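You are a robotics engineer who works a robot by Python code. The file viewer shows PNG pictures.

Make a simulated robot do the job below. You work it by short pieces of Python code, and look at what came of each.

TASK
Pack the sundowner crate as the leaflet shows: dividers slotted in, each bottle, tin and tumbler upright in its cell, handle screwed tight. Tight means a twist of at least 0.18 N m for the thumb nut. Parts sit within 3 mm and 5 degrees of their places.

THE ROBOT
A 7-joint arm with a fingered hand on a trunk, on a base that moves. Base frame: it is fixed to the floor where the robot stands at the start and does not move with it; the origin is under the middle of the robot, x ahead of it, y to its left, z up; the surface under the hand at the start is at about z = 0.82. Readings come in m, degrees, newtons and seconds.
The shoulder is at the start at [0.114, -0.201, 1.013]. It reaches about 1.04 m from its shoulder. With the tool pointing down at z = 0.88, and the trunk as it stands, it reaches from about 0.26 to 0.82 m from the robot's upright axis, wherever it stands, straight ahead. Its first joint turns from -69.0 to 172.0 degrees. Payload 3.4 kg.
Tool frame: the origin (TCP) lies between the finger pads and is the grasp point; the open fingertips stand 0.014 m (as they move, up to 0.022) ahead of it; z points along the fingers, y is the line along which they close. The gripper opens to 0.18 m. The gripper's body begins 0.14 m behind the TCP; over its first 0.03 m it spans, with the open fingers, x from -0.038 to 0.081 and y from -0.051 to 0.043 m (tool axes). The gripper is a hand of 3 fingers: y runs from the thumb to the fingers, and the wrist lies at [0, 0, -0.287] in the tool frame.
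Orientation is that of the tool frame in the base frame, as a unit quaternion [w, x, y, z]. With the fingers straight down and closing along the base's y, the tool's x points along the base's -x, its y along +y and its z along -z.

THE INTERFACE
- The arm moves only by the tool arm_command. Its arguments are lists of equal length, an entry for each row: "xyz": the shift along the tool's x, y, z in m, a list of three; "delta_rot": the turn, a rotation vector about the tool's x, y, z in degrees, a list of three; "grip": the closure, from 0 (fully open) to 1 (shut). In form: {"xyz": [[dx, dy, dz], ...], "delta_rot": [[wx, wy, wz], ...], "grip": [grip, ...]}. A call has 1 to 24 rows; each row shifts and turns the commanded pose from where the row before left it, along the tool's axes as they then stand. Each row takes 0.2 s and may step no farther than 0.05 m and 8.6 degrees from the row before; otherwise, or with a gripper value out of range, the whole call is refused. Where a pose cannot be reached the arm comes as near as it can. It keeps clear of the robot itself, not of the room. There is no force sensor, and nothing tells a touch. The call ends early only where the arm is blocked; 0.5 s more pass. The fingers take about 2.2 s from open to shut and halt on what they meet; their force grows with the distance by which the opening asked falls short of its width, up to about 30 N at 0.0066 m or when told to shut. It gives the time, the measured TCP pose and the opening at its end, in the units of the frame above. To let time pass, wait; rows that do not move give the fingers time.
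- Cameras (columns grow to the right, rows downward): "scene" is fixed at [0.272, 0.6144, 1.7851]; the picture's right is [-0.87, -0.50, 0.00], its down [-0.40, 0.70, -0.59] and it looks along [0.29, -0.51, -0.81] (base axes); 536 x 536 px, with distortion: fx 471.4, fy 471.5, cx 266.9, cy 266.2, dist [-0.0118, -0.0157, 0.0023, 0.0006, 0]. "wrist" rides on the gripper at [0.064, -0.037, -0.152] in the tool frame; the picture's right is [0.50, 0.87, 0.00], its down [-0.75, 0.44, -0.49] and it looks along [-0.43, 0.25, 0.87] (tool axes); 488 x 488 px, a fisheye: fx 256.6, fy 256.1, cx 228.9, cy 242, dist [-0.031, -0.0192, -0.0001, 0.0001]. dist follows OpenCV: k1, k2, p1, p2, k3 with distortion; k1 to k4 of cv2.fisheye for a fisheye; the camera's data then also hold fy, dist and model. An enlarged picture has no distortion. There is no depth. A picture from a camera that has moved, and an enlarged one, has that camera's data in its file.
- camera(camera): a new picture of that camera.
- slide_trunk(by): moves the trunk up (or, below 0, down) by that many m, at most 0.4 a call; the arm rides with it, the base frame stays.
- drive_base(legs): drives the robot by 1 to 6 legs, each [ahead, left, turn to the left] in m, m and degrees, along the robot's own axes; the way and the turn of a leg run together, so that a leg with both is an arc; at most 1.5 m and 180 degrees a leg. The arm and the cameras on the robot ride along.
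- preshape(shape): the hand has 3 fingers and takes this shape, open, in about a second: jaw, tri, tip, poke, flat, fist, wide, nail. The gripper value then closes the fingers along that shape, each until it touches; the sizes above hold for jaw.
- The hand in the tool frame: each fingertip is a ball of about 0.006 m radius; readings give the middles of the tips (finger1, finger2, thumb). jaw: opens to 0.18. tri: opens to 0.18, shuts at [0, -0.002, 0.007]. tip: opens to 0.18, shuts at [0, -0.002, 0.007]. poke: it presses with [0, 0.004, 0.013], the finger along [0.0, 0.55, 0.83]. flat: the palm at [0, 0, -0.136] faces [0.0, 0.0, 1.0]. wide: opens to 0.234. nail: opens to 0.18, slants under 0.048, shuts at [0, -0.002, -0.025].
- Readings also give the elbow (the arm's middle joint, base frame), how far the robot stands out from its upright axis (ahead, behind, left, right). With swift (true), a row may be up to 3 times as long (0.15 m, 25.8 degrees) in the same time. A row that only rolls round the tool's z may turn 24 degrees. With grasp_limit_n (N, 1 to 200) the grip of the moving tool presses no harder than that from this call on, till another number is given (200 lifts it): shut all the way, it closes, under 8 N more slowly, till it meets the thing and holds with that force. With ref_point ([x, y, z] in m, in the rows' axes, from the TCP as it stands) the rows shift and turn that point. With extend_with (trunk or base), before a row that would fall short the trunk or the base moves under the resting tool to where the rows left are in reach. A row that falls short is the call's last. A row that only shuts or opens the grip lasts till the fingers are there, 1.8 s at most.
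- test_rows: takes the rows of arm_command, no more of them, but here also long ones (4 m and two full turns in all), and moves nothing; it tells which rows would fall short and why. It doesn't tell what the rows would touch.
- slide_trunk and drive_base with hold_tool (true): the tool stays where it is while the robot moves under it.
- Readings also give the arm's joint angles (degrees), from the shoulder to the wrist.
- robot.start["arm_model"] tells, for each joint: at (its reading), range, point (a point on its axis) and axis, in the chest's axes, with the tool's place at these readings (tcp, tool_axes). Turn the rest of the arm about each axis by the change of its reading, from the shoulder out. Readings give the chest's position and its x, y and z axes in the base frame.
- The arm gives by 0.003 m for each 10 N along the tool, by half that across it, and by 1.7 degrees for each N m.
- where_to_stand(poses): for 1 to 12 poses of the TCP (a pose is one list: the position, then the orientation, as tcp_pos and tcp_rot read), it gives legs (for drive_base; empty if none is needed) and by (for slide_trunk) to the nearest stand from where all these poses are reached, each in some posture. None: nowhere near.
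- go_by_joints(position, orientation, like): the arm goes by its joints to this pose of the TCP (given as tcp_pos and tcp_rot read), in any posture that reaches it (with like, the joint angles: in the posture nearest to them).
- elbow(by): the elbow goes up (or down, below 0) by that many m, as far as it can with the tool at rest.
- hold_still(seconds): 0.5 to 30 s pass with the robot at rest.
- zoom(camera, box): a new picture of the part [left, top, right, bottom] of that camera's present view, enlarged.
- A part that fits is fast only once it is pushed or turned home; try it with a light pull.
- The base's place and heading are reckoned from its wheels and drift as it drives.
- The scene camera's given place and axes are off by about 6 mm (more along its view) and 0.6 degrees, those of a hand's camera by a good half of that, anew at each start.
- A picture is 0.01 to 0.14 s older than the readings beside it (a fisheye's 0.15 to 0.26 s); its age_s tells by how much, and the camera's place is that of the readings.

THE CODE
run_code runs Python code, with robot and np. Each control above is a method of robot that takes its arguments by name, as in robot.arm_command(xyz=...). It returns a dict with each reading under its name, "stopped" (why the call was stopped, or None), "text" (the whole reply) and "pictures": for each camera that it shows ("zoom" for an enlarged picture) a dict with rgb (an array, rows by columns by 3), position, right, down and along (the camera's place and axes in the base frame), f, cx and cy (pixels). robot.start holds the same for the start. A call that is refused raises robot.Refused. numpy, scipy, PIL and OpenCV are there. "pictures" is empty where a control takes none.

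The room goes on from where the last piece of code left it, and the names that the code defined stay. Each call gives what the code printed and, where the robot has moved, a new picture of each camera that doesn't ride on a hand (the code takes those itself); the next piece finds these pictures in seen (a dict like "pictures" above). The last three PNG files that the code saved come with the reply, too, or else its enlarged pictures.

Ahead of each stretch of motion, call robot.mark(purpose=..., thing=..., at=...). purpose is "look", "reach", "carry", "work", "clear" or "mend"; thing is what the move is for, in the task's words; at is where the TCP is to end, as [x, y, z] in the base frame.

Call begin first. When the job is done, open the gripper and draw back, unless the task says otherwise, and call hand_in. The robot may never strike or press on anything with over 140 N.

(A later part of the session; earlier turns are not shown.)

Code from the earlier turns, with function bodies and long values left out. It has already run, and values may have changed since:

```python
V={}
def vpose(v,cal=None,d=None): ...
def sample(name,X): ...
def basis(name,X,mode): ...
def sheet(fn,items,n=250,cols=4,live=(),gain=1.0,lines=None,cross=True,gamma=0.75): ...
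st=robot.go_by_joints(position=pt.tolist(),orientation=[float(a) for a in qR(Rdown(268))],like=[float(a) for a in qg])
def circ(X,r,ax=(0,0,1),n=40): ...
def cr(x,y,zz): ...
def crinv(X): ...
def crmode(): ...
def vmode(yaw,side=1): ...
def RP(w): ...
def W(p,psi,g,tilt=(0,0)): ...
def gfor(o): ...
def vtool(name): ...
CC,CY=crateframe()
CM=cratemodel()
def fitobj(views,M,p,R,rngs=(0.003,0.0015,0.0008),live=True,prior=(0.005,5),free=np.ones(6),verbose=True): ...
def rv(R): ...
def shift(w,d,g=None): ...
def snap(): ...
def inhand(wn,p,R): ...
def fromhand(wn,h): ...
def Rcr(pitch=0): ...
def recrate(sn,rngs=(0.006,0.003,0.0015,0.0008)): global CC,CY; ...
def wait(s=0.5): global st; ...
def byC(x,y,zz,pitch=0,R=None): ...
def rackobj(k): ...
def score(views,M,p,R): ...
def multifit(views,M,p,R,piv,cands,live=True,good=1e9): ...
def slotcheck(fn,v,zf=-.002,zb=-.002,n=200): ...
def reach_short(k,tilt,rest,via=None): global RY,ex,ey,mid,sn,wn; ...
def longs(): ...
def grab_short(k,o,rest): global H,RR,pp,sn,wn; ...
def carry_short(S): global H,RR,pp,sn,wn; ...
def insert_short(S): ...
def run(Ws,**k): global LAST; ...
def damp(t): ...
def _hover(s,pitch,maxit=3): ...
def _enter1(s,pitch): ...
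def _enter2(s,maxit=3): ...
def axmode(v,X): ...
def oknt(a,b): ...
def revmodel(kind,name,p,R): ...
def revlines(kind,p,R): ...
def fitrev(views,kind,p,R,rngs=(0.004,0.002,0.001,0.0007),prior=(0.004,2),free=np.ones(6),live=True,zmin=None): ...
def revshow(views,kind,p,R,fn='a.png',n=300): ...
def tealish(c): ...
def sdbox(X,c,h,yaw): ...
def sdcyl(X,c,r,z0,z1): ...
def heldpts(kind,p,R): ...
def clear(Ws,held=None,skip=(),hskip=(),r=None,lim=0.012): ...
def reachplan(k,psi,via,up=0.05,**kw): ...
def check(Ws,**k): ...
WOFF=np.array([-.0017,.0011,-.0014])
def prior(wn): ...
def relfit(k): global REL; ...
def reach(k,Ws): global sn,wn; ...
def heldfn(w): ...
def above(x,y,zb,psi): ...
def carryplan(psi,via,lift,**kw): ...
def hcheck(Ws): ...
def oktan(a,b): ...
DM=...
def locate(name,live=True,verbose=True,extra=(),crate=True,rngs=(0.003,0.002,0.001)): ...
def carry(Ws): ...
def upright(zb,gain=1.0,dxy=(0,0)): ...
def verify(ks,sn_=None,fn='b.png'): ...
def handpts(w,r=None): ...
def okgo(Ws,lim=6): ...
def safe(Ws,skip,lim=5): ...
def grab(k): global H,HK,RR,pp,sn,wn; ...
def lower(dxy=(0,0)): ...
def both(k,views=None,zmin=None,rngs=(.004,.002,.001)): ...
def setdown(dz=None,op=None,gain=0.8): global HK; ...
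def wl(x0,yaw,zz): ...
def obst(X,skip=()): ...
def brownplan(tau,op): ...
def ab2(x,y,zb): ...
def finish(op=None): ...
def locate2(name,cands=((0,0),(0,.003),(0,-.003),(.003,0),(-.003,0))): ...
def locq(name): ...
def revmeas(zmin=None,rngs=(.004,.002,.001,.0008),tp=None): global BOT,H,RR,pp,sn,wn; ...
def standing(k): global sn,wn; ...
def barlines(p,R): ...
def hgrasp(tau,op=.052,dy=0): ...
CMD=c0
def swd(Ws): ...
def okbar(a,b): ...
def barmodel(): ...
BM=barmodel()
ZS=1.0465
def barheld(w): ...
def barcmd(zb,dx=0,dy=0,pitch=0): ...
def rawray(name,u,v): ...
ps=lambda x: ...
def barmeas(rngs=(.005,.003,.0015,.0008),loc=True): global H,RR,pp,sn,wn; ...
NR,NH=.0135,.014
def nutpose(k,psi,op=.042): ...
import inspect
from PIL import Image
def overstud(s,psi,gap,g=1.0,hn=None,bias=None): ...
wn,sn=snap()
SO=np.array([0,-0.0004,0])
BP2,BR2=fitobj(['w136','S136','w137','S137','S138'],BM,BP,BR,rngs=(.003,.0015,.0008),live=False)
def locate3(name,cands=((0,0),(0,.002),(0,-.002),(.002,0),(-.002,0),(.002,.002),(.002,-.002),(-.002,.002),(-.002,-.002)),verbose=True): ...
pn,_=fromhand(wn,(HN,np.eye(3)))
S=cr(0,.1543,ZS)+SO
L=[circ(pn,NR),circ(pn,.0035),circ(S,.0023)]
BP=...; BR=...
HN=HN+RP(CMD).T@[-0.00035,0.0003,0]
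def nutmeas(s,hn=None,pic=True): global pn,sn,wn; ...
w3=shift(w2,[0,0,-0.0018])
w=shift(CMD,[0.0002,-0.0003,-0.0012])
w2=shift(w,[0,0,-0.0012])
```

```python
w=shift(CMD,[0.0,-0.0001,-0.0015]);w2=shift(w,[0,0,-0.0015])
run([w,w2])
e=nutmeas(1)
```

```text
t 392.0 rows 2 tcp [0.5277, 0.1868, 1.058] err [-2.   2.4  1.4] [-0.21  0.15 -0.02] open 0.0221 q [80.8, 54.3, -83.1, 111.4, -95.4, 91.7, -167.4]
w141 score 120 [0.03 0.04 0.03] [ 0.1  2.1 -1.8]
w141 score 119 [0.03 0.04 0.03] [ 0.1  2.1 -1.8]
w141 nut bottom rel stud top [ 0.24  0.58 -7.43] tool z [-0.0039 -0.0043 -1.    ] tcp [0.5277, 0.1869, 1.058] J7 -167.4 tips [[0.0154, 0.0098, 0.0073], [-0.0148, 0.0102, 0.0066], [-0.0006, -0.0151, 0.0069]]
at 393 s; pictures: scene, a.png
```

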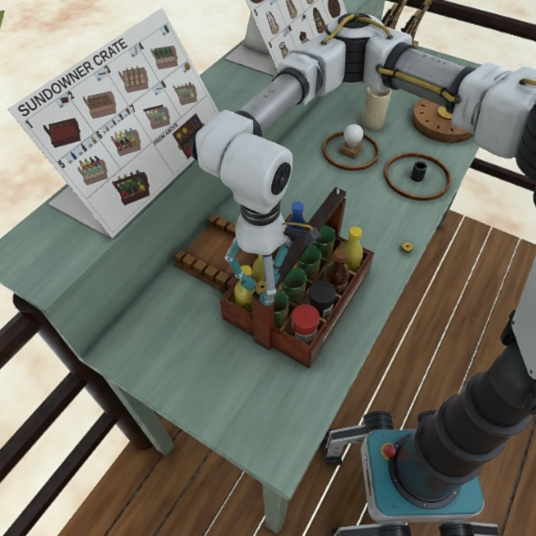

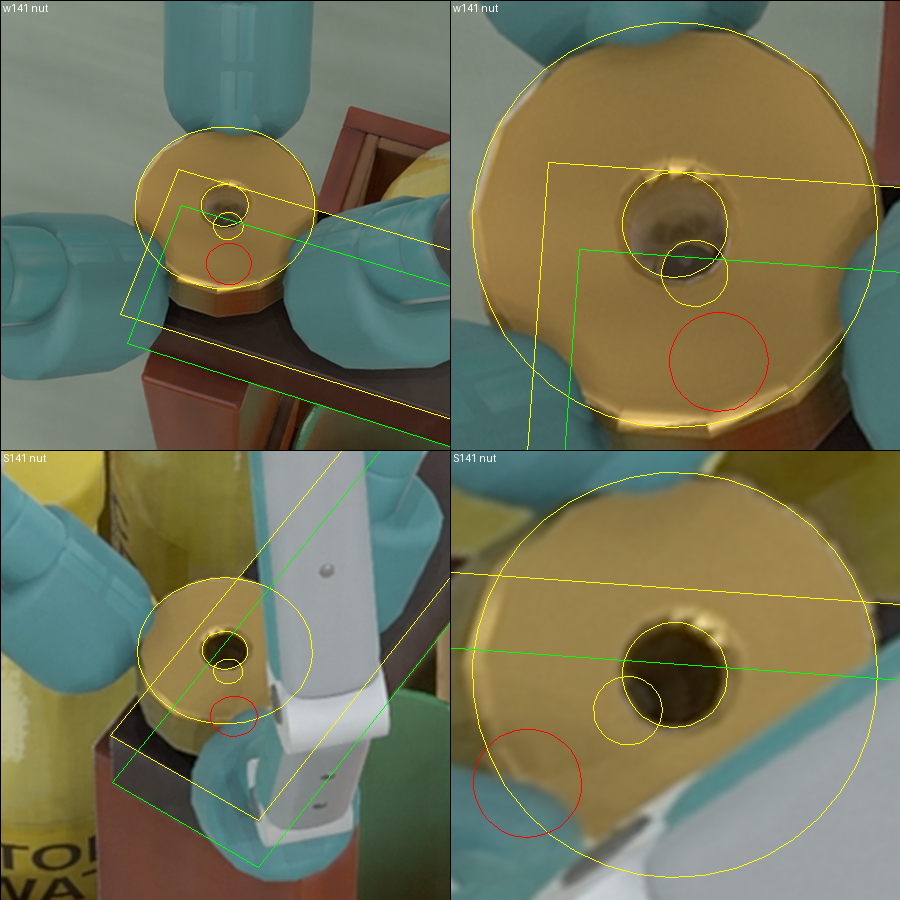

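```python
w=shift(CMD,[0.0,0,-0.0015]);w2=shift(w,[0,0,-0.0015])
run([w,w2])
e=nutmeas(1)
```

```text
t 393.2 rows 2 tcp [0.5275, 0.1864, 1.0571] err [-2.2  2.   3.5] [-0.11  0.02 -0.02] open 0.0221 q [80.7, 54.3, -83.1, 111.4, -95.5, 91.6, -167.3]
w142 score 120 [0.05 0.01 0.  ] [ 0.5  2.  -0.3]
w142 score 119 [0.05 0.01 0.  ] [ 0.5  2.  -0.3]
w142 nut bottom rel stud top [ 0.2   0.29 -8.09] tool z [-0.0033 -0.0002 -1.    ] tcp [0.5276, 0.1863, 1.057] J7 -167.6 tips [[0.0154, 0.0098, 0.0073], [-0.0157, 0.0102, 0.0071], [-0.0006, -0.0151, 0.0069]]
at 394 s; pictures: scene, a.png
```

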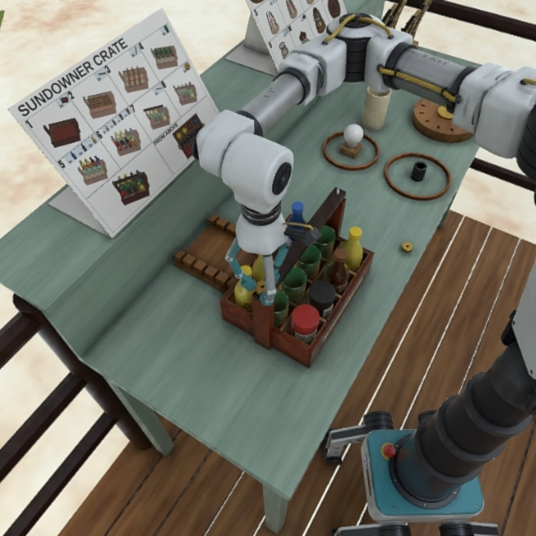

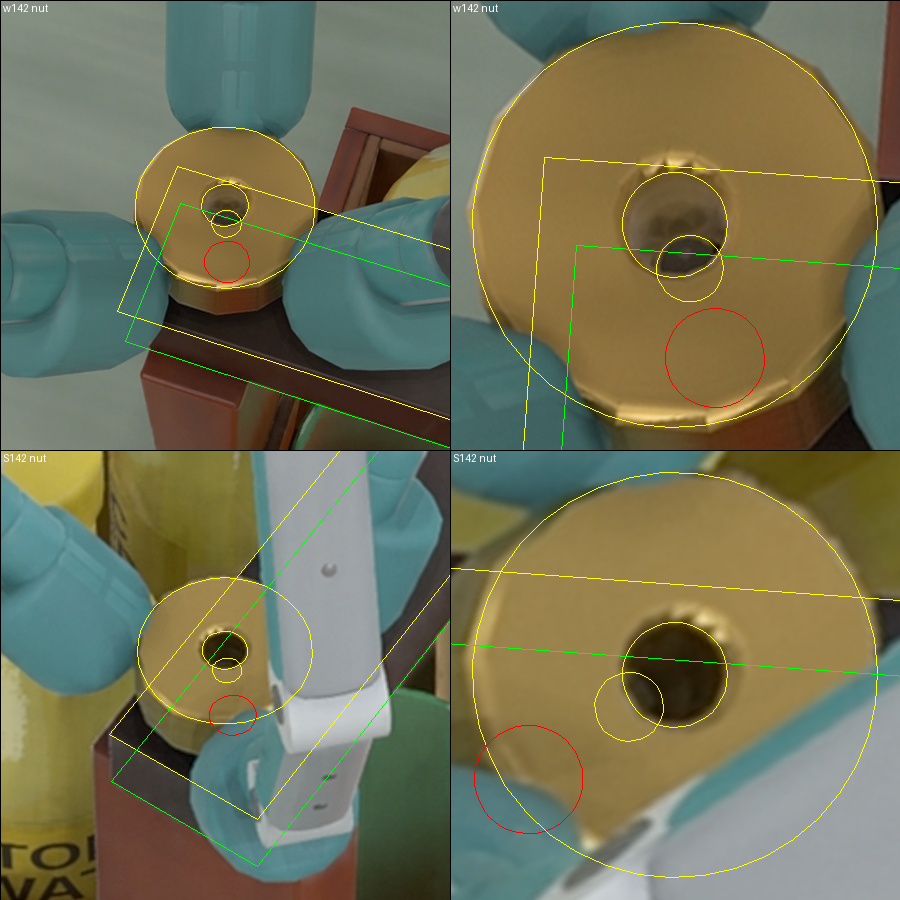

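```python
from scipy.spatial.transform import Rotation as Rot
def roll(angles,ref,g=1.0,**kw):
    """pure roll rows about the tool z through ref (tool frame); tracks CMD"""
    global CMD,st
    n=len(angles);gs=[g]*n if np.isscalar(g) else list(g)
    a=dict(xyz=[[0,0,0]]*n,delta_rot=[[0,0,float(x)] for x in angles],grip=[float(x) for x in gs],**kw)
    if ref is not None:a['ref_point']=[float(x) for x in ref]
    st=robot.arm_command(**a)
    r=np.zeros(3) if ref is None else np.array(ref,float)
    assert abs(CMD[4])+abs(CMD[5])<1e-6
    c=CMD[:3]+RP(CMD)@r;w=CMD.copy();w[3]-=sum(angles);w[6]=gs[-1];w[:3]=c-RP(w)@r;CMD=w
    R=Rot.from_quat(np.roll(st['tcp_rot'],-1)).as_matrix()
    print('t',st['time'],'stopped',st['stopped'],'tcp',st['tcp_pos'],'err',(1000*(np.array(st['tcp_pos'])-CMD[:3])).round(1),'rot',np.degrees(Rot.from_matrix(R@RP(CMD).T).as_rotvec()).round(2),'open',st['opening'],'q',st['joint angles'])
# check the sign convention on paper
w=CMD.copy();w[3]-=10
print(np.degrees(Rot.from_matrix(RP(CMD).T@RP(w)).as_rotvec()))
REF=[0.0003,0.0023,0]
robot.mark(purpose='work',thing='left thumb nut',at=list(map(float,cr(0,.1543,1.053))))
try:
    roll([6,12,18,20,20,20,20,20,18,11],REF)
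    e=nutmeas(1)
except robot.Refused as ex:
    print('refused',ex)
```

```text
[ 0.  0. 10.]
t 396.1 stopped None tcp [0.528, 0.19, 1.0562] err [-1.9  1.   2.6] rot [ 0.11 -0.12  0.4 ] open 0.0223 q [77.3, 53.8, -79.0, 111.3, -97.1, 93.2, -2.9]
w143 score 125 [0.02 0.01 0.02] [-2.   1.9 -1.1]
w143 score 125 [0.03 0.01 0.01] [-2.1  1.8 -1.1]
w143 nut bottom rel stud top [ 0.14 -0.36 -8.09] tool z [ 0.0021  0.0037 -1.    ] tcp [0.528, 0.19, 1.0562] J7 -2.9 tips [[0.0154, 0.0098, 0.0073], [-0.016, 0.0088, 0.0056], [-0.0006, -0.0151, 0.0069]]
at 397 s; pictures: scene, a.png
```

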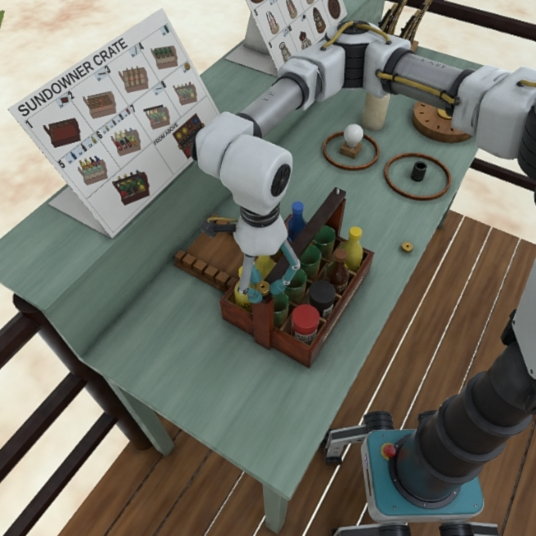

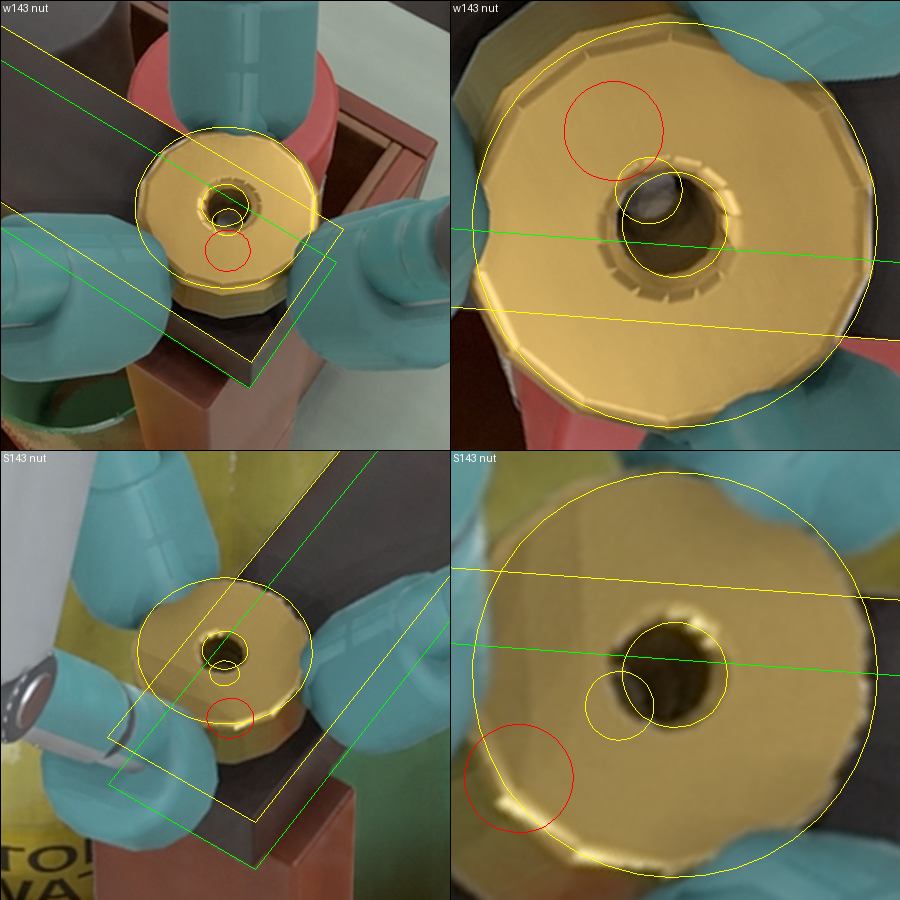

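```python
S=cr(0,.1543,ZS);Z0=S+[0,0,0.006]
sheet('a.png',[(v,'nut',Z0,0.032,'top') for v in ('S141','S142','S143','w141','w142','w143')],n=400,cols=3,lines=[circ(Z0,.0035),circ(Z0,NR)],cross=False)
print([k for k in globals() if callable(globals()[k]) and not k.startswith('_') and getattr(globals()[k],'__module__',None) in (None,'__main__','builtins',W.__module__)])
```

```text
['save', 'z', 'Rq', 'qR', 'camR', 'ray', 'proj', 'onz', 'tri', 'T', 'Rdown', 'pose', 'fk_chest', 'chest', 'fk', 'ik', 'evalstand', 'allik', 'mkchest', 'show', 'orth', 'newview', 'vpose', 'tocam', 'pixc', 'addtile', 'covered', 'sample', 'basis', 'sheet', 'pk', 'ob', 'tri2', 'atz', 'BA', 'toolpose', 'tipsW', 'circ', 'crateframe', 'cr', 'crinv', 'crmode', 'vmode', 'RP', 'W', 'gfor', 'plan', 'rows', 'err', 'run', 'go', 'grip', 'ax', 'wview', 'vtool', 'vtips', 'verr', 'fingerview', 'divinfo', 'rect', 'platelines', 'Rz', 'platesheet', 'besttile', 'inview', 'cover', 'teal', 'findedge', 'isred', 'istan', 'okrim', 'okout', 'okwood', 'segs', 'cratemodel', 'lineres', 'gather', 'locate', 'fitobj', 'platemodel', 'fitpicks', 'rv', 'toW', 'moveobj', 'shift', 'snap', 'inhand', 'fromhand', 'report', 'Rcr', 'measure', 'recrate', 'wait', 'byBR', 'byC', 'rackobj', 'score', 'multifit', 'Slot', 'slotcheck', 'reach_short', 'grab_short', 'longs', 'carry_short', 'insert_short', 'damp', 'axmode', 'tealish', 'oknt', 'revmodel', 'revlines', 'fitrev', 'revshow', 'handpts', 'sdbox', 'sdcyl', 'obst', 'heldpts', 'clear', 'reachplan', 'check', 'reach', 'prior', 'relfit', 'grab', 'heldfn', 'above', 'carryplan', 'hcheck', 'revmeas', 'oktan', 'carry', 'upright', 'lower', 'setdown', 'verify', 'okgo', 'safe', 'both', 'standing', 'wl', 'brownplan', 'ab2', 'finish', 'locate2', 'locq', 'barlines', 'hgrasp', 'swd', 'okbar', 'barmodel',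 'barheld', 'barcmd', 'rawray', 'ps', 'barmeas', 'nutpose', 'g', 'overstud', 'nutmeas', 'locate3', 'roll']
at 397 s; pictures: a.png
```

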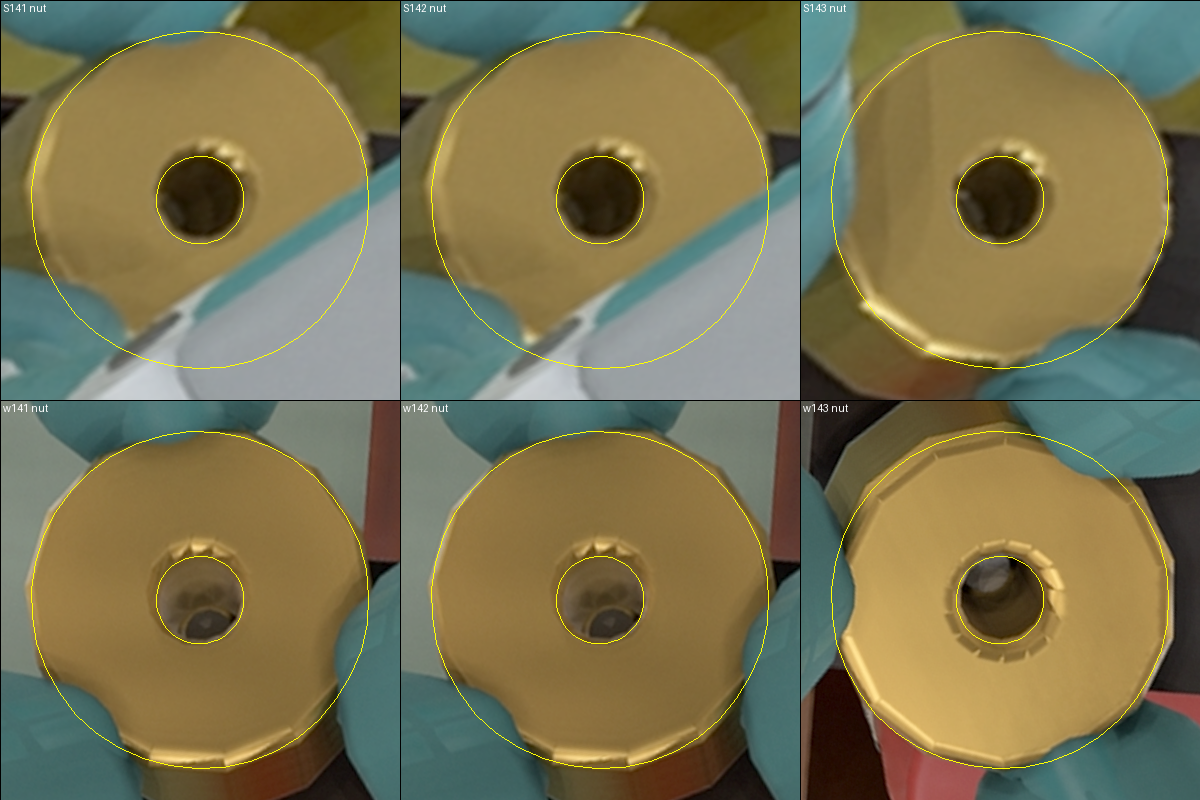

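```python
roll([6,12,18,22,22,22,22,20,15,9],REF)
e=nutmeas(1,pic=False)
sheet('a.png',[(v,'nut',Z0,0.032,'top') for v in ('S142','S143',sn,'w142','w143',wn)],n=400,cols=3,lines=[circ(Z0,.0035),circ(Z0,NR)],cross=False,live=[wn,sn])
```

```text
t 399.2 stopped None tcp [0.5286, 0.1856, 1.0562] err [-2.2  1.1  2.6] rot [ 0.34  0.03 -0.36] open 0.0222 q [72.0, 54.0, -72.6, 111.6, -99.0, 96.1, 164.7]
w144 score 116 [ 0.02  0.07 -0.06] [ 0.7  4.4 -1.8]
w144 score 94 [ 0.07  0.03 -0.1 ] [ 0.2 -1.1 -2. ]
w144 nut bottom rel stud top [ 0.51 -0.33 -8.89] tool z [-0.0023  0.0044 -1.    ] tcp [0.5286, 0.1856, 1.0562] J7 164.7 tips [[0.0146, 0.01, 0.0065], [-0.0148, 0.0109, 0.0068], [-0.0003, -0.0136, 0.0063]]
at 400 s; pictures: scene, a.png
```

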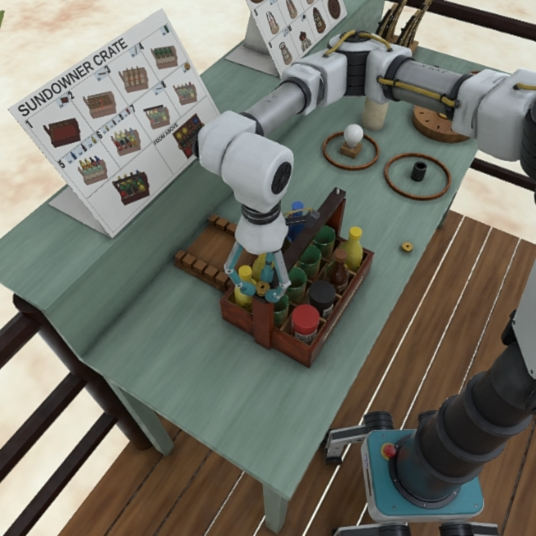

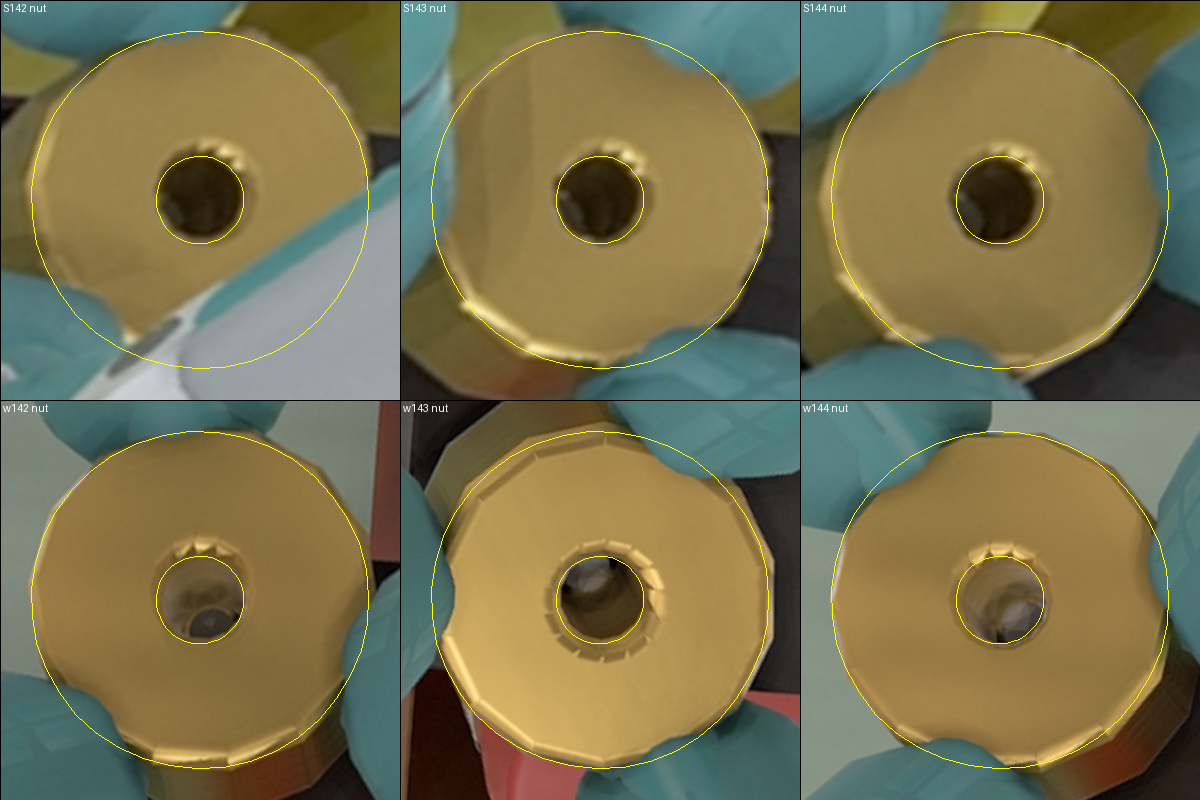

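```python
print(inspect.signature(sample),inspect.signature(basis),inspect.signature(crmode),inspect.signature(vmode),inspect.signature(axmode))
print(crmode())
r=sample(wn,np.array([[pn,pn+[0.001,0,0]]])) if True else None
print(type(r),np.shape(r),r)
Image.new('RGB',(8,8)).save('t.png')
```

```text
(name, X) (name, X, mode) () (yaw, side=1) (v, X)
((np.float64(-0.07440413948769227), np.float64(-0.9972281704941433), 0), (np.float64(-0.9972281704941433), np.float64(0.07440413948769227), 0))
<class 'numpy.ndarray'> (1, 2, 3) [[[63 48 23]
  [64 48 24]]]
at 400 s; pictures: t.png
```

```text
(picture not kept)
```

```python
import cv2
from PIL import ImageDraw
def handimg(v,c=None,half=0.017,n=400):
    c=HN if c is None else c
    p,R=vtool(v);t=np.linspace(-half,half,n);a,b=np.meshgrid(t,t)
    X=p+(np.stack([c[0]+a,c[1]+b,np.full_like(a,c[2])],-1))@R.T
    return sample(v,X)
def phase(v,hn=None,verbose=True):
    hn=HN if hn is None else hn
    n=400;half=.017;im=handimg(v,hn).astype(np.float32);im=cv2.GaussianBlur(im,(0,0),1.2)
    s=n/(2*half)
    def smp(P):return cv2.remap(im,((P[...,0]+half)*s-.5).astype(np.float32),((P[...,1]+half)*s-.5).astype(np.float32),cv2.INTER_LINEAR)
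    t=np.linspace(-.45,.45,9);k=np.arange(16)
    def sc(x):
        cx,cy,r,ph=x;a=np.radians(ph+22.5*k+11.25);nr=np.stack([np.cos(a),np.sin(a)],-1);tg=np.stack([-np.sin(a),np.cos(a)],-1)
        P=np.array([cx,cy])/1000+r/1000*np.cos(np.pi/16)*nr[:,None]+(2*r/1000*np.sin(np.pi/16))*t[None,:,None]*tg[:,None]
        d=np.linalg.norm(smp(P+nr[:,None]*.00012)-smp(P-nr[:,None]*.00012),axis=-1)
        return np.sqrt(d).mean()
    from scipy.optimize import minimize
    res=[]
    for ph in np.arange(0,22.5,3.75):
        for c0 in ((0,0),(.6,0),(-.6,0),(0,.6),(0,-.6)):
            x0=np.array([c0[0],c0[1],13.7,ph]);o=minimize(lambda x:-sc(x),x0,method='Nelder-Mead',options=dict(initial_simplex=np.r_[x0[None],x0+np.diag([.3,.3,.25,2])],xatol=.01,fatol=1e-3));res.append((o.fun,o.x))
    res.sort(key=lambda a:a[0]);x=res[0][1];x[3]%=22.5
    if verbose:print(v,'centre',x[:2].round(2),'r',x[2].round(2),'phase',x[3].round(1),'score',round(-res[0][0],2))
    I=Image.fromarray((255*(handimg(v,hn)/255.)**.75).astype(np.uint8));D=ImageDraw.Draw(I);D.text((3,3),v)
    for a in np.radians(x[3]+22.5*k):
        u=np.array([np.cos(a),np.sin(a)]);D.line([tuple((x[:2]/1000+u*rr+half)*s) for rr in (x[2]/1000+.0004,x[2]/1000+.002)],fill=(255,0,0))
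    return x,I
def strip(Is,fn='a.png',cols=3):
    w,h=Is[0].size;rows_=-(-len(Is)//cols);O=Image.new('RGB',(w*min(cols,len(Is)),h*rows_))
    for i,I in enumerate(Is):O.paste(I,((i%cols)*w,(i//cols)*h))
    O.save(fn)
strip([phase(v)[1] for v in ('w141','w142','w143','w144')],cols=4)
```

```text
w141 centre [ 0.07 -0.32] r 13.5 phase 15.9 score 4.89
w142 centre [-0.46 -0.17] r 13.57 phase 13.3 score 4.94
w143 centre [-0.1   0.27] r 13.14 phase 9.7 score 5.87
w144 centre [0.26 0.66] r 13.79 phase 11.2 score 5.06
at 400 s; pictures: a.png
```

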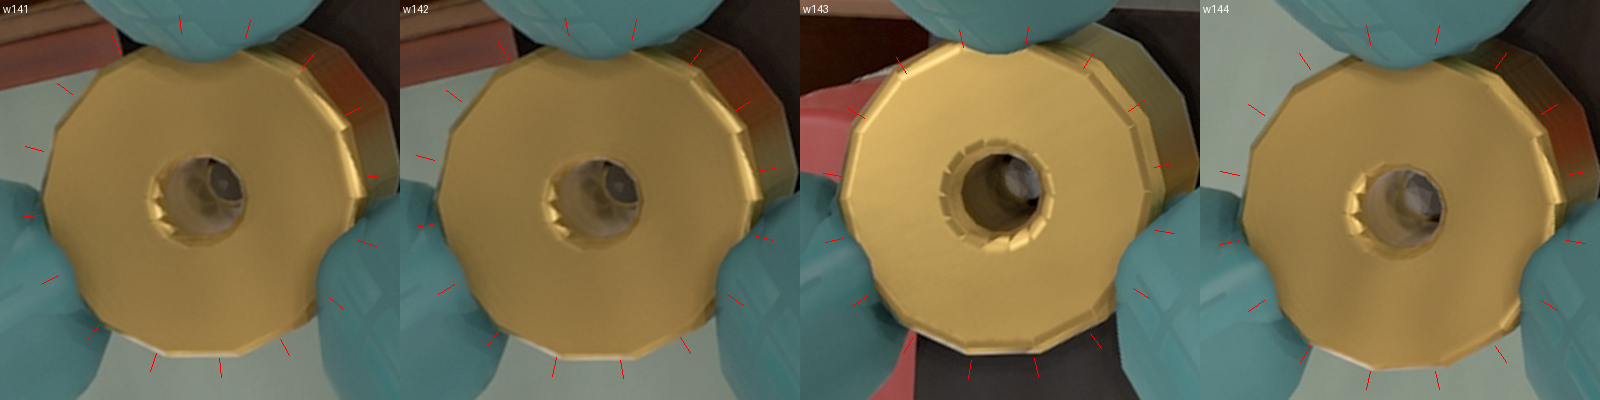

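```python
NS=14
def phase(v,hn=None,verbose=True):
    hn=HN if hn is None else hn
    n=400;half=.017;im=handimg(v,hn).astype(np.float32);im=cv2.GaussianBlur(im,(0,0),1.2)
    s=n/(2*half);dA=360/NS
    def smp(P):return cv2.remap(im,((P[...,0]+half)*s-.5).astype(np.float32),((P[...,1]+half)*s-.5).astype(np.float32),cv2.INTER_LINEAR)
    t=np.linspace(-.45,.45,9);k=np.arange(NS)
    def sc(x):
        cx,cy,r,ph=x;a=np.radians(ph+dA*k+dA/2);nr=np.stack([np.cos(a),np.sin(a)],-1);tg=np.stack([-np.sin(a),np.cos(a)],-1)
        P=np.array([cx,cy])/1000+r/1000*np.cos(np.pi/NS)*nr[:,None]+(2*r/1000*np.sin(np.pi/NS))*t[None,:,None]*tg[:,None]
        d=np.linalg.norm(smp(P+nr[:,None]*.00012)-smp(P-nr[:,None]*.00012),axis=-1)
        return np.sqrt(d).mean()
    from scipy.optimize import minimize
    res=[]
    for ph in np.arange(0,dA,dA/6):
        for c0 in ((0,0),(.7,0),(-.7,0),(0,.7),(0,-.7)):
            x0=np.array([c0[0],c0[1],13.7,ph]);o=minimize(lambda x:-sc(x),x0,method='Nelder-Mead',options=dict(initial_simplex=np.r_[x0[None],x0+np.diag([.3,.3,.25,2])],xatol=.01,fatol=1e-3));res.append((o.fun,o.x))
    res.sort(key=lambda a:a[0]);x=res[0][1];x[3]%=dA
    if verbose:print(v,'centre',x[:2].round(2),'r',x[2].round(2),'phase',x[3].round(1),'score',round(-res[0][0],2))
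    I=Image.fromarray((255*(handimg(v,hn)/255.)**.75).astype(np.uint8));D=ImageDraw.Draw(I);D.text((3,3),v)
    for a in np.radians(x[3]+dA*k):
        u=np.array([np.cos(a),np.sin(a)]);D.line([tuple((x[:2]/1000+u*rr+half)*s) for rr in (x[2]/1000+.0004,x[2]/1000+.002)],fill=(255,0,0))
    return x,I
for v in ('w142','w143','w144'):phase(v)
def prof(T,vmax=24):
    """smooth row angles that add up to T"""
    sg=np.sign(T);T=abs(T)
    for n in range(1,25):
        a=np.minimum(vmax,np.minimum(np.arange(1,n+1),np.arange(n,0,-1))*8.0)
        if a.sum()>=T:return list(sg*a*T/a.sum())
GO=gfor(0.036)
def rewind(T=333,**kw):
    a=[0]+prof(-T)+[0];roll(a,REF,g=[GO]*(len(a)-1)+[1.0],**kw)
print(prof(333))
rewind()
e=nutmeas(1,pic=False)
x,I=phase(wn)
sheet('b.png',[(sn,'nut',Z0,0.032,'top'),(wn,'nut',Z0,0.032,'top')],n=400,cols=2,lines=[circ(Z0,.0035),circ(Z0,NR)],cross=False,live=[wn,sn])
B=Image.open('b.png');strip([I,B.crop((0,0,400,400)),B.crop((400,0,800,400))],'b.png')
```

```text
w142 centre [-0.4  -0.24] r 13.65 phase 25.5 score 5.08
w143 centre [-0.07  0.31] r 13.17 phase 25.0 score 6.25
w144 centre [0.28 0.66] r 13.88 phase 23.1 score 5.35
[np.float64(7.928571428571429), np.float64(15.857142857142858), np.float64(23.785714285714285), np.float64(23.785714285714285), np.float64(23.785714285714285), np.float64(23.785714285714285), np.float64(23.785714285714285), np.float64(23.785714285714285), np.float64(23.785714285714285), np.float64(23.785714285714285), np.float64(23.785714285714285), np.float64(23.785714285714285), np.float64(23.785714285714285), np.float64(23.785714285714285), np.float64(15.857142857142858), np.float64(7.928571428571429)]
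t 405.6 stopped None tcp [0.5273, 0.185, 1.0539] err [-2.4  0.6  0.3] rot [ 0.24  0.08 -0.14] open 0.0215 q [81.3, 54.8, -84.3, 111.6, -95.4, 90.5, -167.4]
w145 score 122 [-0.03 -0.05  0.  ] [ 0.3  1.3 -2.1]
w145 score 121 [-0.01 -0.03  0.01] [ 0.4  1.2 -2.2]
w145 nut bottom rel stud top [  0.33  -1.04 -11.37] tool z [-0.0045  0.0005 -1.    ] tcp [0.5273, 0.185, 1.0539] J7 -167.4 tips [[0.018, 0.0086, 0.0068], [-0.0159, 0.0098, 0.0069], [-0.0009, -0.013, 0.0073]]
w145 centre [-0.73  2.33] r 13.56 phase 23.8 score 6.24
at 406 s; pictures: scene, b.png
```

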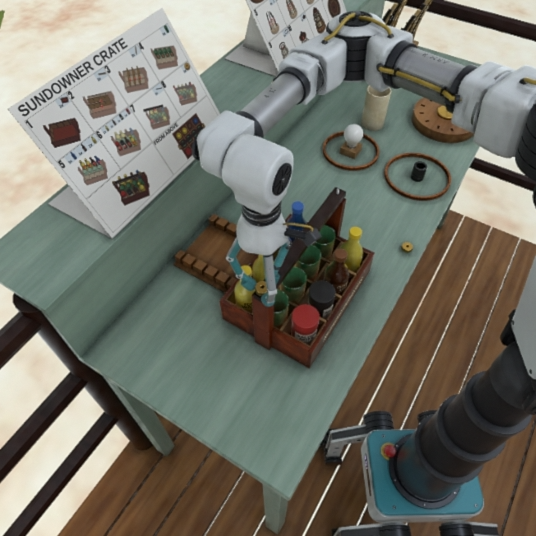

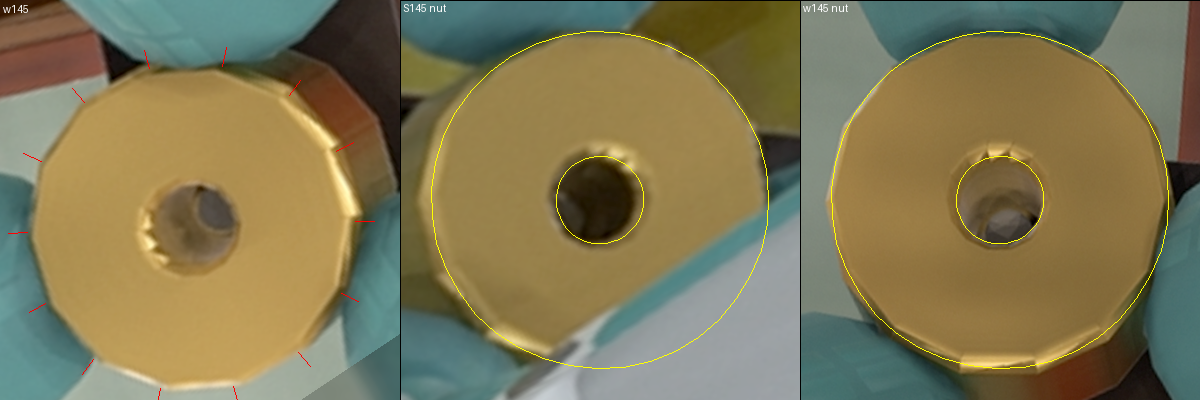

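```python
REF=[0.0008,0.0033,0]
def holez(sn,s=1,Zr=None):
    """height of the nut's top from the dark hole in the scene picture (nut assumed on the stud's axis)"""
    Zr=cr(0,s*.1543,ZS+.005) if Zr is None else Zr
    t=np.linspace(-.008,.008,161);a,b=np.meshgrid(t,t);im=sample(sn,Zr+np.stack([a,b,0*a],-1)).astype(float)
    y=im[...,0];m=(y<0.55*np.median(y[np.hypot(a,b)>.0065]))&(np.hypot(a,b)<.0075)
    nl,lab,stt,cen=cv2.connectedComponentsWithStats(m.astype(np.uint8));i=1+np.argmax(stt[1:,4])
    cnt=max(cv2.findContours((lab==i).astype(np.uint8),cv2.RETR_EXTERNAL,cv2.CHAIN_APPROX_NONE)[0],key=len)
    (cx,cy),rr=cv2.minEnclosingCircle(cnt);d=np.array([cx-80,cy-80])*1e-4
    u=vpose(V[sn])[0] if np.shape(vpose(V[sn])[0])==(3,) else vpose(V[sn])[1];u=u-Zr;k=u[:2]/u[2]
    h=-(d@k)/(k@k);lat=np.cross(k/np.linalg.norm(k),d)
    return round(1000*(Zr[2]+h),2),round(1000*float(lat),2),round(rr/10,2)
def look(s=1,hn=None):
    global wn,sn
    wait();wn,sn=snap();prior(wn);Zr=cr(0,s*.1543,ZS+.004)
    sheet('b.png',[(sn,'nut',Zr,0.05,'view'),(wn,'nut',Zr,0.06,'view')],n=400,cols=2,cross=False,live=[wn,sn])
    x,I=phase(wn,hn);B=Image.open('b.png');strip([I,B.crop((0,0,400,400)),B.crop((400,0,800,400))],'b.png')
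    print('top z',holez(sn,s),'tcp',st['tcp_pos'],'tips',st['fingertips'],'open',st['opening']);return x
for v in ('S141','S142','S143','S144','S145'):print(v,holez(v))
roll(prof(333),REF)
x=look()
```

```text
S141 (np.float64(1055.33), -0.79, 2.76)
S142 (np.float64(1052.82), -0.36, 3.55)
S143 (np.float64(1052.45), -0.25, 3.61)
S144 (np.float64(1051.82), -0.17, 3.5)
S145 (np.float64(1051.74), -0.23, 3.57)
t 409.9 stopped None tcp [0.5303, 0.1847, 1.0531] err [-1.  -0.  -0.5] rot [-0.12  0.1  -0.02] open 0.0203 q [73.0, 53.7, -73.9, 111.3, -98.8, 95.9, 164.7]
w146 centre [-0.6   1.69] r 14.11 phase 23.8 score 5.82
top z (np.float64(1050.93), -0.2, 3.57) tcp [0.5303, 0.1847, 1.053] tips [[0.0163, 0.0094, 0.0072], [-0.0159, 0.0098, 0.0069], [-0.0009, -0.013, 0.0073]] open 0.0211
at 410 s; pictures: scene, b.png
```

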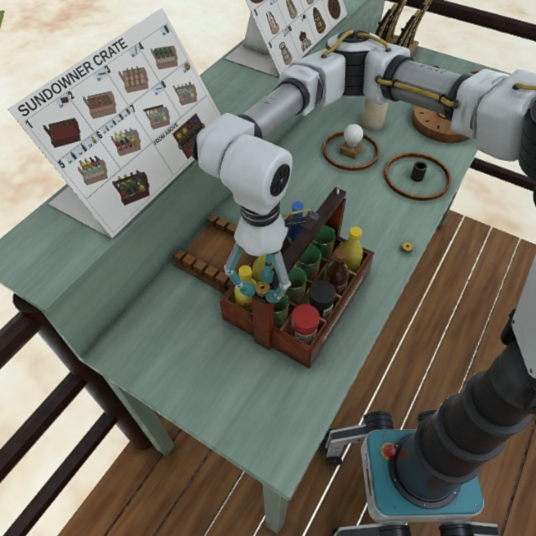

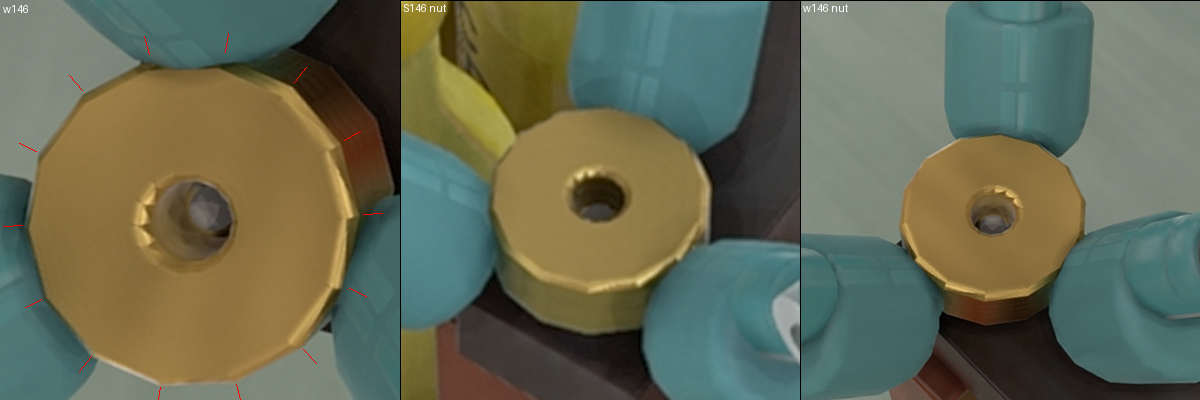

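```python
def cycle(s=1,T=333):
    rewind(T);x0=look(s);I0=Image.open('b.png').copy()
    roll(prof(T),REF);x1=look(s);I1=Image.open('b.png').copy()
    d=(x1[3]-x0[3]+180/NS)%(360/NS)-180/NS;print('slip mod 25.7:',round(d,1))
    strip([I0,I1],'b.png',cols=1);return d
d=cycle()
if abs(d)<2.5:d=cycle()
```

```text
t 416.3 stopped None tcp [0.5284, 0.1853, 1.0542] err [-1.3  0.9  0.6] rot [ 0.03  0.23 -0.02] open 0.021 q [81.2, 54.6, -84.2, 111.5, -95.5, 90.7, -167.3]
w147 centre [0.39 1.3 ] r 13.43 phase 24.5 score 5.83
top z (np.float64(1050.93), -0.18, 3.59) tcp [0.5283, 0.1853, 1.0542] tips [[0.0178, 0.0093, 0.0066], [-0.0153, 0.0086, 0.0076], [-0.0004, -0.0145, 0.0071]] open 0.021
t 420.6 stopped None tcp [0.5305, 0.1861, 1.0529] err [-0.8  1.4 -0.7] rot [ 0.09  0.24 -0.24] open 0.021 q [72.9, 53.8, -73.8, 111.3, -98.7, 95.7, 164.8]
w148 centre [0.93 1.2 ] r 14.0 phase 23.5 score 5.64
top z (np.float64(1049.88), -0.31, 3.55) tcp [0.5304, 0.1861, 1.0528] tips [[0.0155, 0.009, 0.0075], [-0.0143, 0.0094, 0.0069], [0.0002, -0.0143, 0.0064]] open 0.0209
slip mod 25.7: -0.9
t 427.2 stopped None tcp [0.5276, 0.1849, 1.0537] err [-2.1  0.5  0.1] rot [-0.06  0.36 -0.25] open 0.0223 q [81.3, 54.7, -84.0, 111.6, -95.1, 91.0, -167.2]
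w149 centre [-0.37  1.84] r 13.72 phase 21.3 score 5.39
top z (np.float64(1049.98), -0.32, 3.61) tcp [0.5276, 0.185, 1.0538] tips [[0.0179, 0.0087, 0.0057], [-0.0169, 0.0092, 0.0067], [-0.0004, -0.0134, 0.0064]] open 0.022
t 431.5 stopped None tcp [0.5291, 0.1849, 1.0519] err [-2.2  0.2 -1.7] rot [-0.26  0.32 -0.24] open 0.0219 q [72.1, 53.4, -73.0, 111.1, -99.1, 96.6, 164.8]
w150 centre [0.15 2.48] r 13.97 phase 21.7 score 5.21
top z (np.float64(1048.95), -0.24, 3.49) tcp [0.5289, 0.1848, 1.052] tips [[0.0179, 0.0087, 0.0057], [-0.0163, 0.0078, 0.0072], [-0.0004, -0.0122, 0.0069]] open 0.0213
slip mod 25.7: 0.4
at 432 s; pictures: scene, b.png
```

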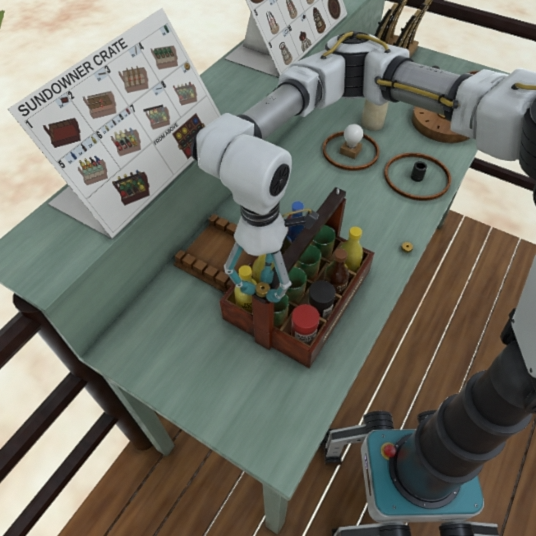

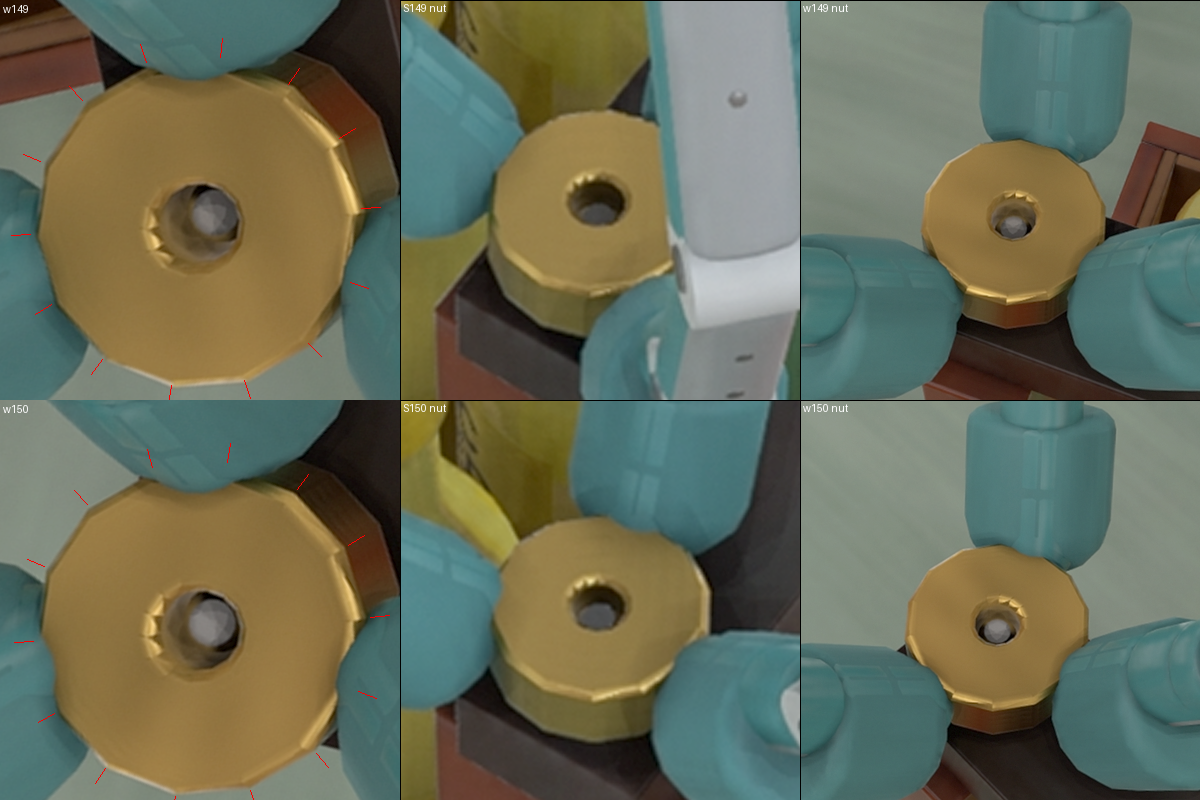

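```python
def roll(angles,ref,g=1.0,dz=None,**kw):
    """roll rows about the tool z through ref (tool frame); dz = descent per row (only on rows <= 8.6 deg); tracks CMD"""
    global CMD,st
    n=len(angles);gs=[g]*n if np.isscalar(g) else list(g);dz=[0]*n if dz is None else dz
    a=dict(xyz=[[0,0,float(d)] for d in dz],delta_rot=[[0,0,float(x)] for x in angles],grip=[float(x) for x in gs],**kw)
    if ref is not None:a['ref_point']=[float(x) for x in ref]
    assert abs(CMD[4])+abs(CMD[5])<1e-6
    st=robot.arm_command(**a)
    r=np.zeros(3) if ref is None else np.array(ref,float)
    c=CMD[:3]+RP(CMD)@r;w=CMD.copy();w[3]-=sum(angles);w[6]=gs[-1];w[:3]=c-RP(w)@r;w[2]-=sum(dz);CMD=w
    R=Rot.from_quat(np.roll(st['tcp_rot'],-1)).as_matrix()
    print('t',st['time'],'stopped',st['stopped'],'tcp',st['tcp_pos'],'err',(1000*(np.array(st['tcp_pos'])-CMD[:3])).round(1),'rot',np.degrees(Rot.from_matrix(R@RP(CMD).T).as_rotvec()).round(2),'open',st['opening'],'q',st['joint angles'])
def rewind(T=333,down=0,**kw):
    a=[0]+prof(-T)+[0];dz=[0]*len(a);dz[-2]=down;roll(a,REF,g=[GO]*(len(a)-1)+[1.0],dz=dz,**kw)
def dph(x1,x0):return round((x1[3]-x0[3]+180/NS)%(360/NS)-180/NS,1)
rewind(333,0.0015);x0=look();Is=[Image.open('b.png').copy()]
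for i in range(3):
    roll(prof(111),REF);x1=look();Is.append(Image.open('b.png').copy());d=dph(x1,x0);print('slip',d);x0=x1
    if abs(d)>2.5:break
strip(Is,'b.png',cols=1)
```

```text
t 437.8 stopped None tcp [0.5284, 0.185, 1.052] err [-1.3  0.6 -0.1] rot [ 0.13  0.1  -0.25] open 0.0222 q [79.3, 54.8, -82.8, 111.6, -96.5, 90.8, -167.3]
w151 centre [-0.53  1.64] r 13.71 phase 19.7 score 5.22
top z (np.float64(1049.19), -0.11, 3.83) tcp [0.5283, 0.1849, 1.0519] tips [[0.0162, 0.008, 0.0072], [-0.0163, 0.0096, 0.0063], [0.0, -0.0133, 0.0066]] open 0.0222
t 440.4 stopped None tcp [0.5256, 0.1914, 1.0523] err [-1.2  2.2  0.2] rot [0.16 0.2  0.05] open 0.0229 q [76.8, 53.7, -79.2, 111.5, -97.3, 92.8, -56.2]
w152 centre [-0.14  1.37] r 14.12 phase 18.6 score 6.0
top z (np.float64(1048.8), -0.13, 3.52) tcp [0.5255, 0.1913, 1.0523] tips [[0.0162, 0.008, 0.0072], [-0.0153, 0.0081, 0.007], [-0.0007, -0.0142, 0.0065]] open 0.0229
slip -1.0
t 442.8 stopped None tcp [0.5348, 0.1903, 1.0515] err [ 2.5  0.1 -0.6] rot [ 0.2  -0.11 -0.43] open 0.0159 q [72.0, 53.1, -73.5, 110.6, -99.9, 95.3, 53.8]
w153 centre [-1.14  0.86] r 13.89 phase 16.4 score 1.85
Traceback (most recent call last):
  File "code182", line 19, in <module>
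    roll(prof(111),REF);x1=look();Is.append(Image.open('b.png').copy());d=dph(x1,x0);print('slip',d);x0=x1
                           ~~~~^^
  File "code180", line 19, in look
    print('top z',holez(sn,s),'tcp',st['tcp_pos'],'tips',st['fingertips'],'open',st['opening']);return x
                  ~~~~~^^^^^^
  File "code180", line 8, in holez
    nl,lab,stt,cen=cv2.connectedComponentsWithStats(m.astype(np.uint8));i=1+np.argmax(stt[1:,4])
                                                                            ~~~~~~~~~^^^^^^^^^^^
ValueError: attempt to get argmax of an empty sequence
at 443 s; pictures: scene, b.png
```

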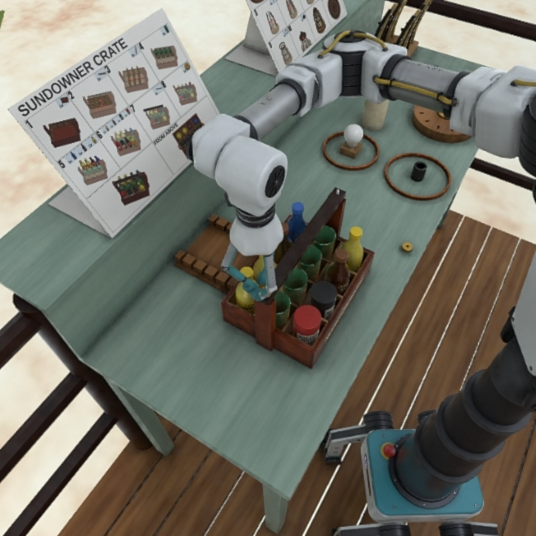

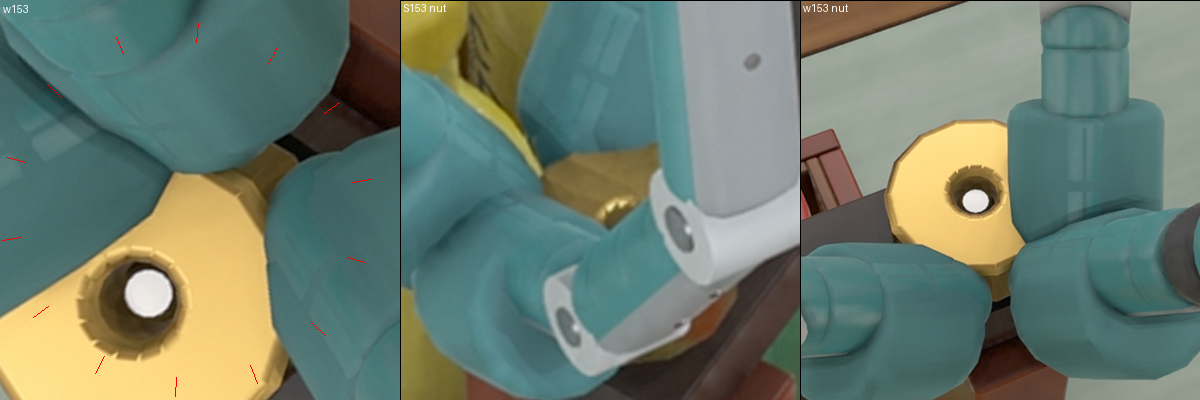

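```python
print(st['text'])
CC0,CY0=CC.copy(),CY
BL=crinv(BP);BRL=Rcr().T@BR
recrate(sn,(0.008,0.005,0.003,0.0015,0.0008))
print(CC,CY,'studL moved',1000*(cr(0,.1543,ZS)-S))
BP=cr(*BL);BR=Rcr()@BRL
locate3(wn)
S1=cr(0,.1543,ZS);pt=S1+[0,0,.002]
print('nut in hand',inhand(wn,pt,np.eye(3))[0])
sheet('a.png',[('S152','crate',CC0+[0,0,.05],0.45,'view'),(sn,'crate',CC0+[0,0,.05],0.45,'view'),(sn,'nut',pt,0.12,'view'),(wn,'nut',pt,0.12,'view')],n=600,cols=2,cross=False,live=[wn,sn],lines=barlines(BP,BR)+[circ(pt,NR)])
```

```text
time: 443.3
tcp_pos: [0.5361, 0.1912, 1.0507]
tcp_rot: [0.0, 0.868, -0.496, 0.0]
opening: 0.0116
shape: jaw
fingertips: [[0.0107, 0.0056, 0.0056], [-0.0064, -0.0073, 0.0018], [-0.0006, -0.0047, 0.0051]]
joint angles: [72.1, 52.8, -73.6, 110.4, -99.9, 95.6, 53.8]
elbow: [0.5269, -0.1606, 1.3155]
trunk travel left (down, up): [-0.489, 0.053]
robot x, y, heading: [0.054, 0.1356, 29.1]
stands out: [0.55, 0.286, 0.267, 0.576]
chest position: [0.0656, 0.1331, 1.3845]
chest axes: [[0.8748, 0.4845, -0.0061], [-0.4845, 0.8748, 0.0062], [0.0083, -0.0024, 1.0]]
crate moved [-2.5   0.64  0.  ] 0.918
[0.5135 0.0378 0.8991] -3.3494612364452823 studL moved [-4.9654  0.8001  0.    ]
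w153 score 121 [-0.03  0.03 -0.11] [-2.8  4.  -0.8]
w153 score 119 [-0.02  0.03 -0.1 ] [-2.8  4.  -0.8]
w153 score 106 [ 0.24  0.02 -0.11] [-4.3 -1.3 -2. ]
w153 score 104 [-0.04  0.16 -0.03] [-2.7 -1.  -0.9]
nut in hand [-0.0042  0.0104  0.0014]
at 443 s; pictures: a.png
```

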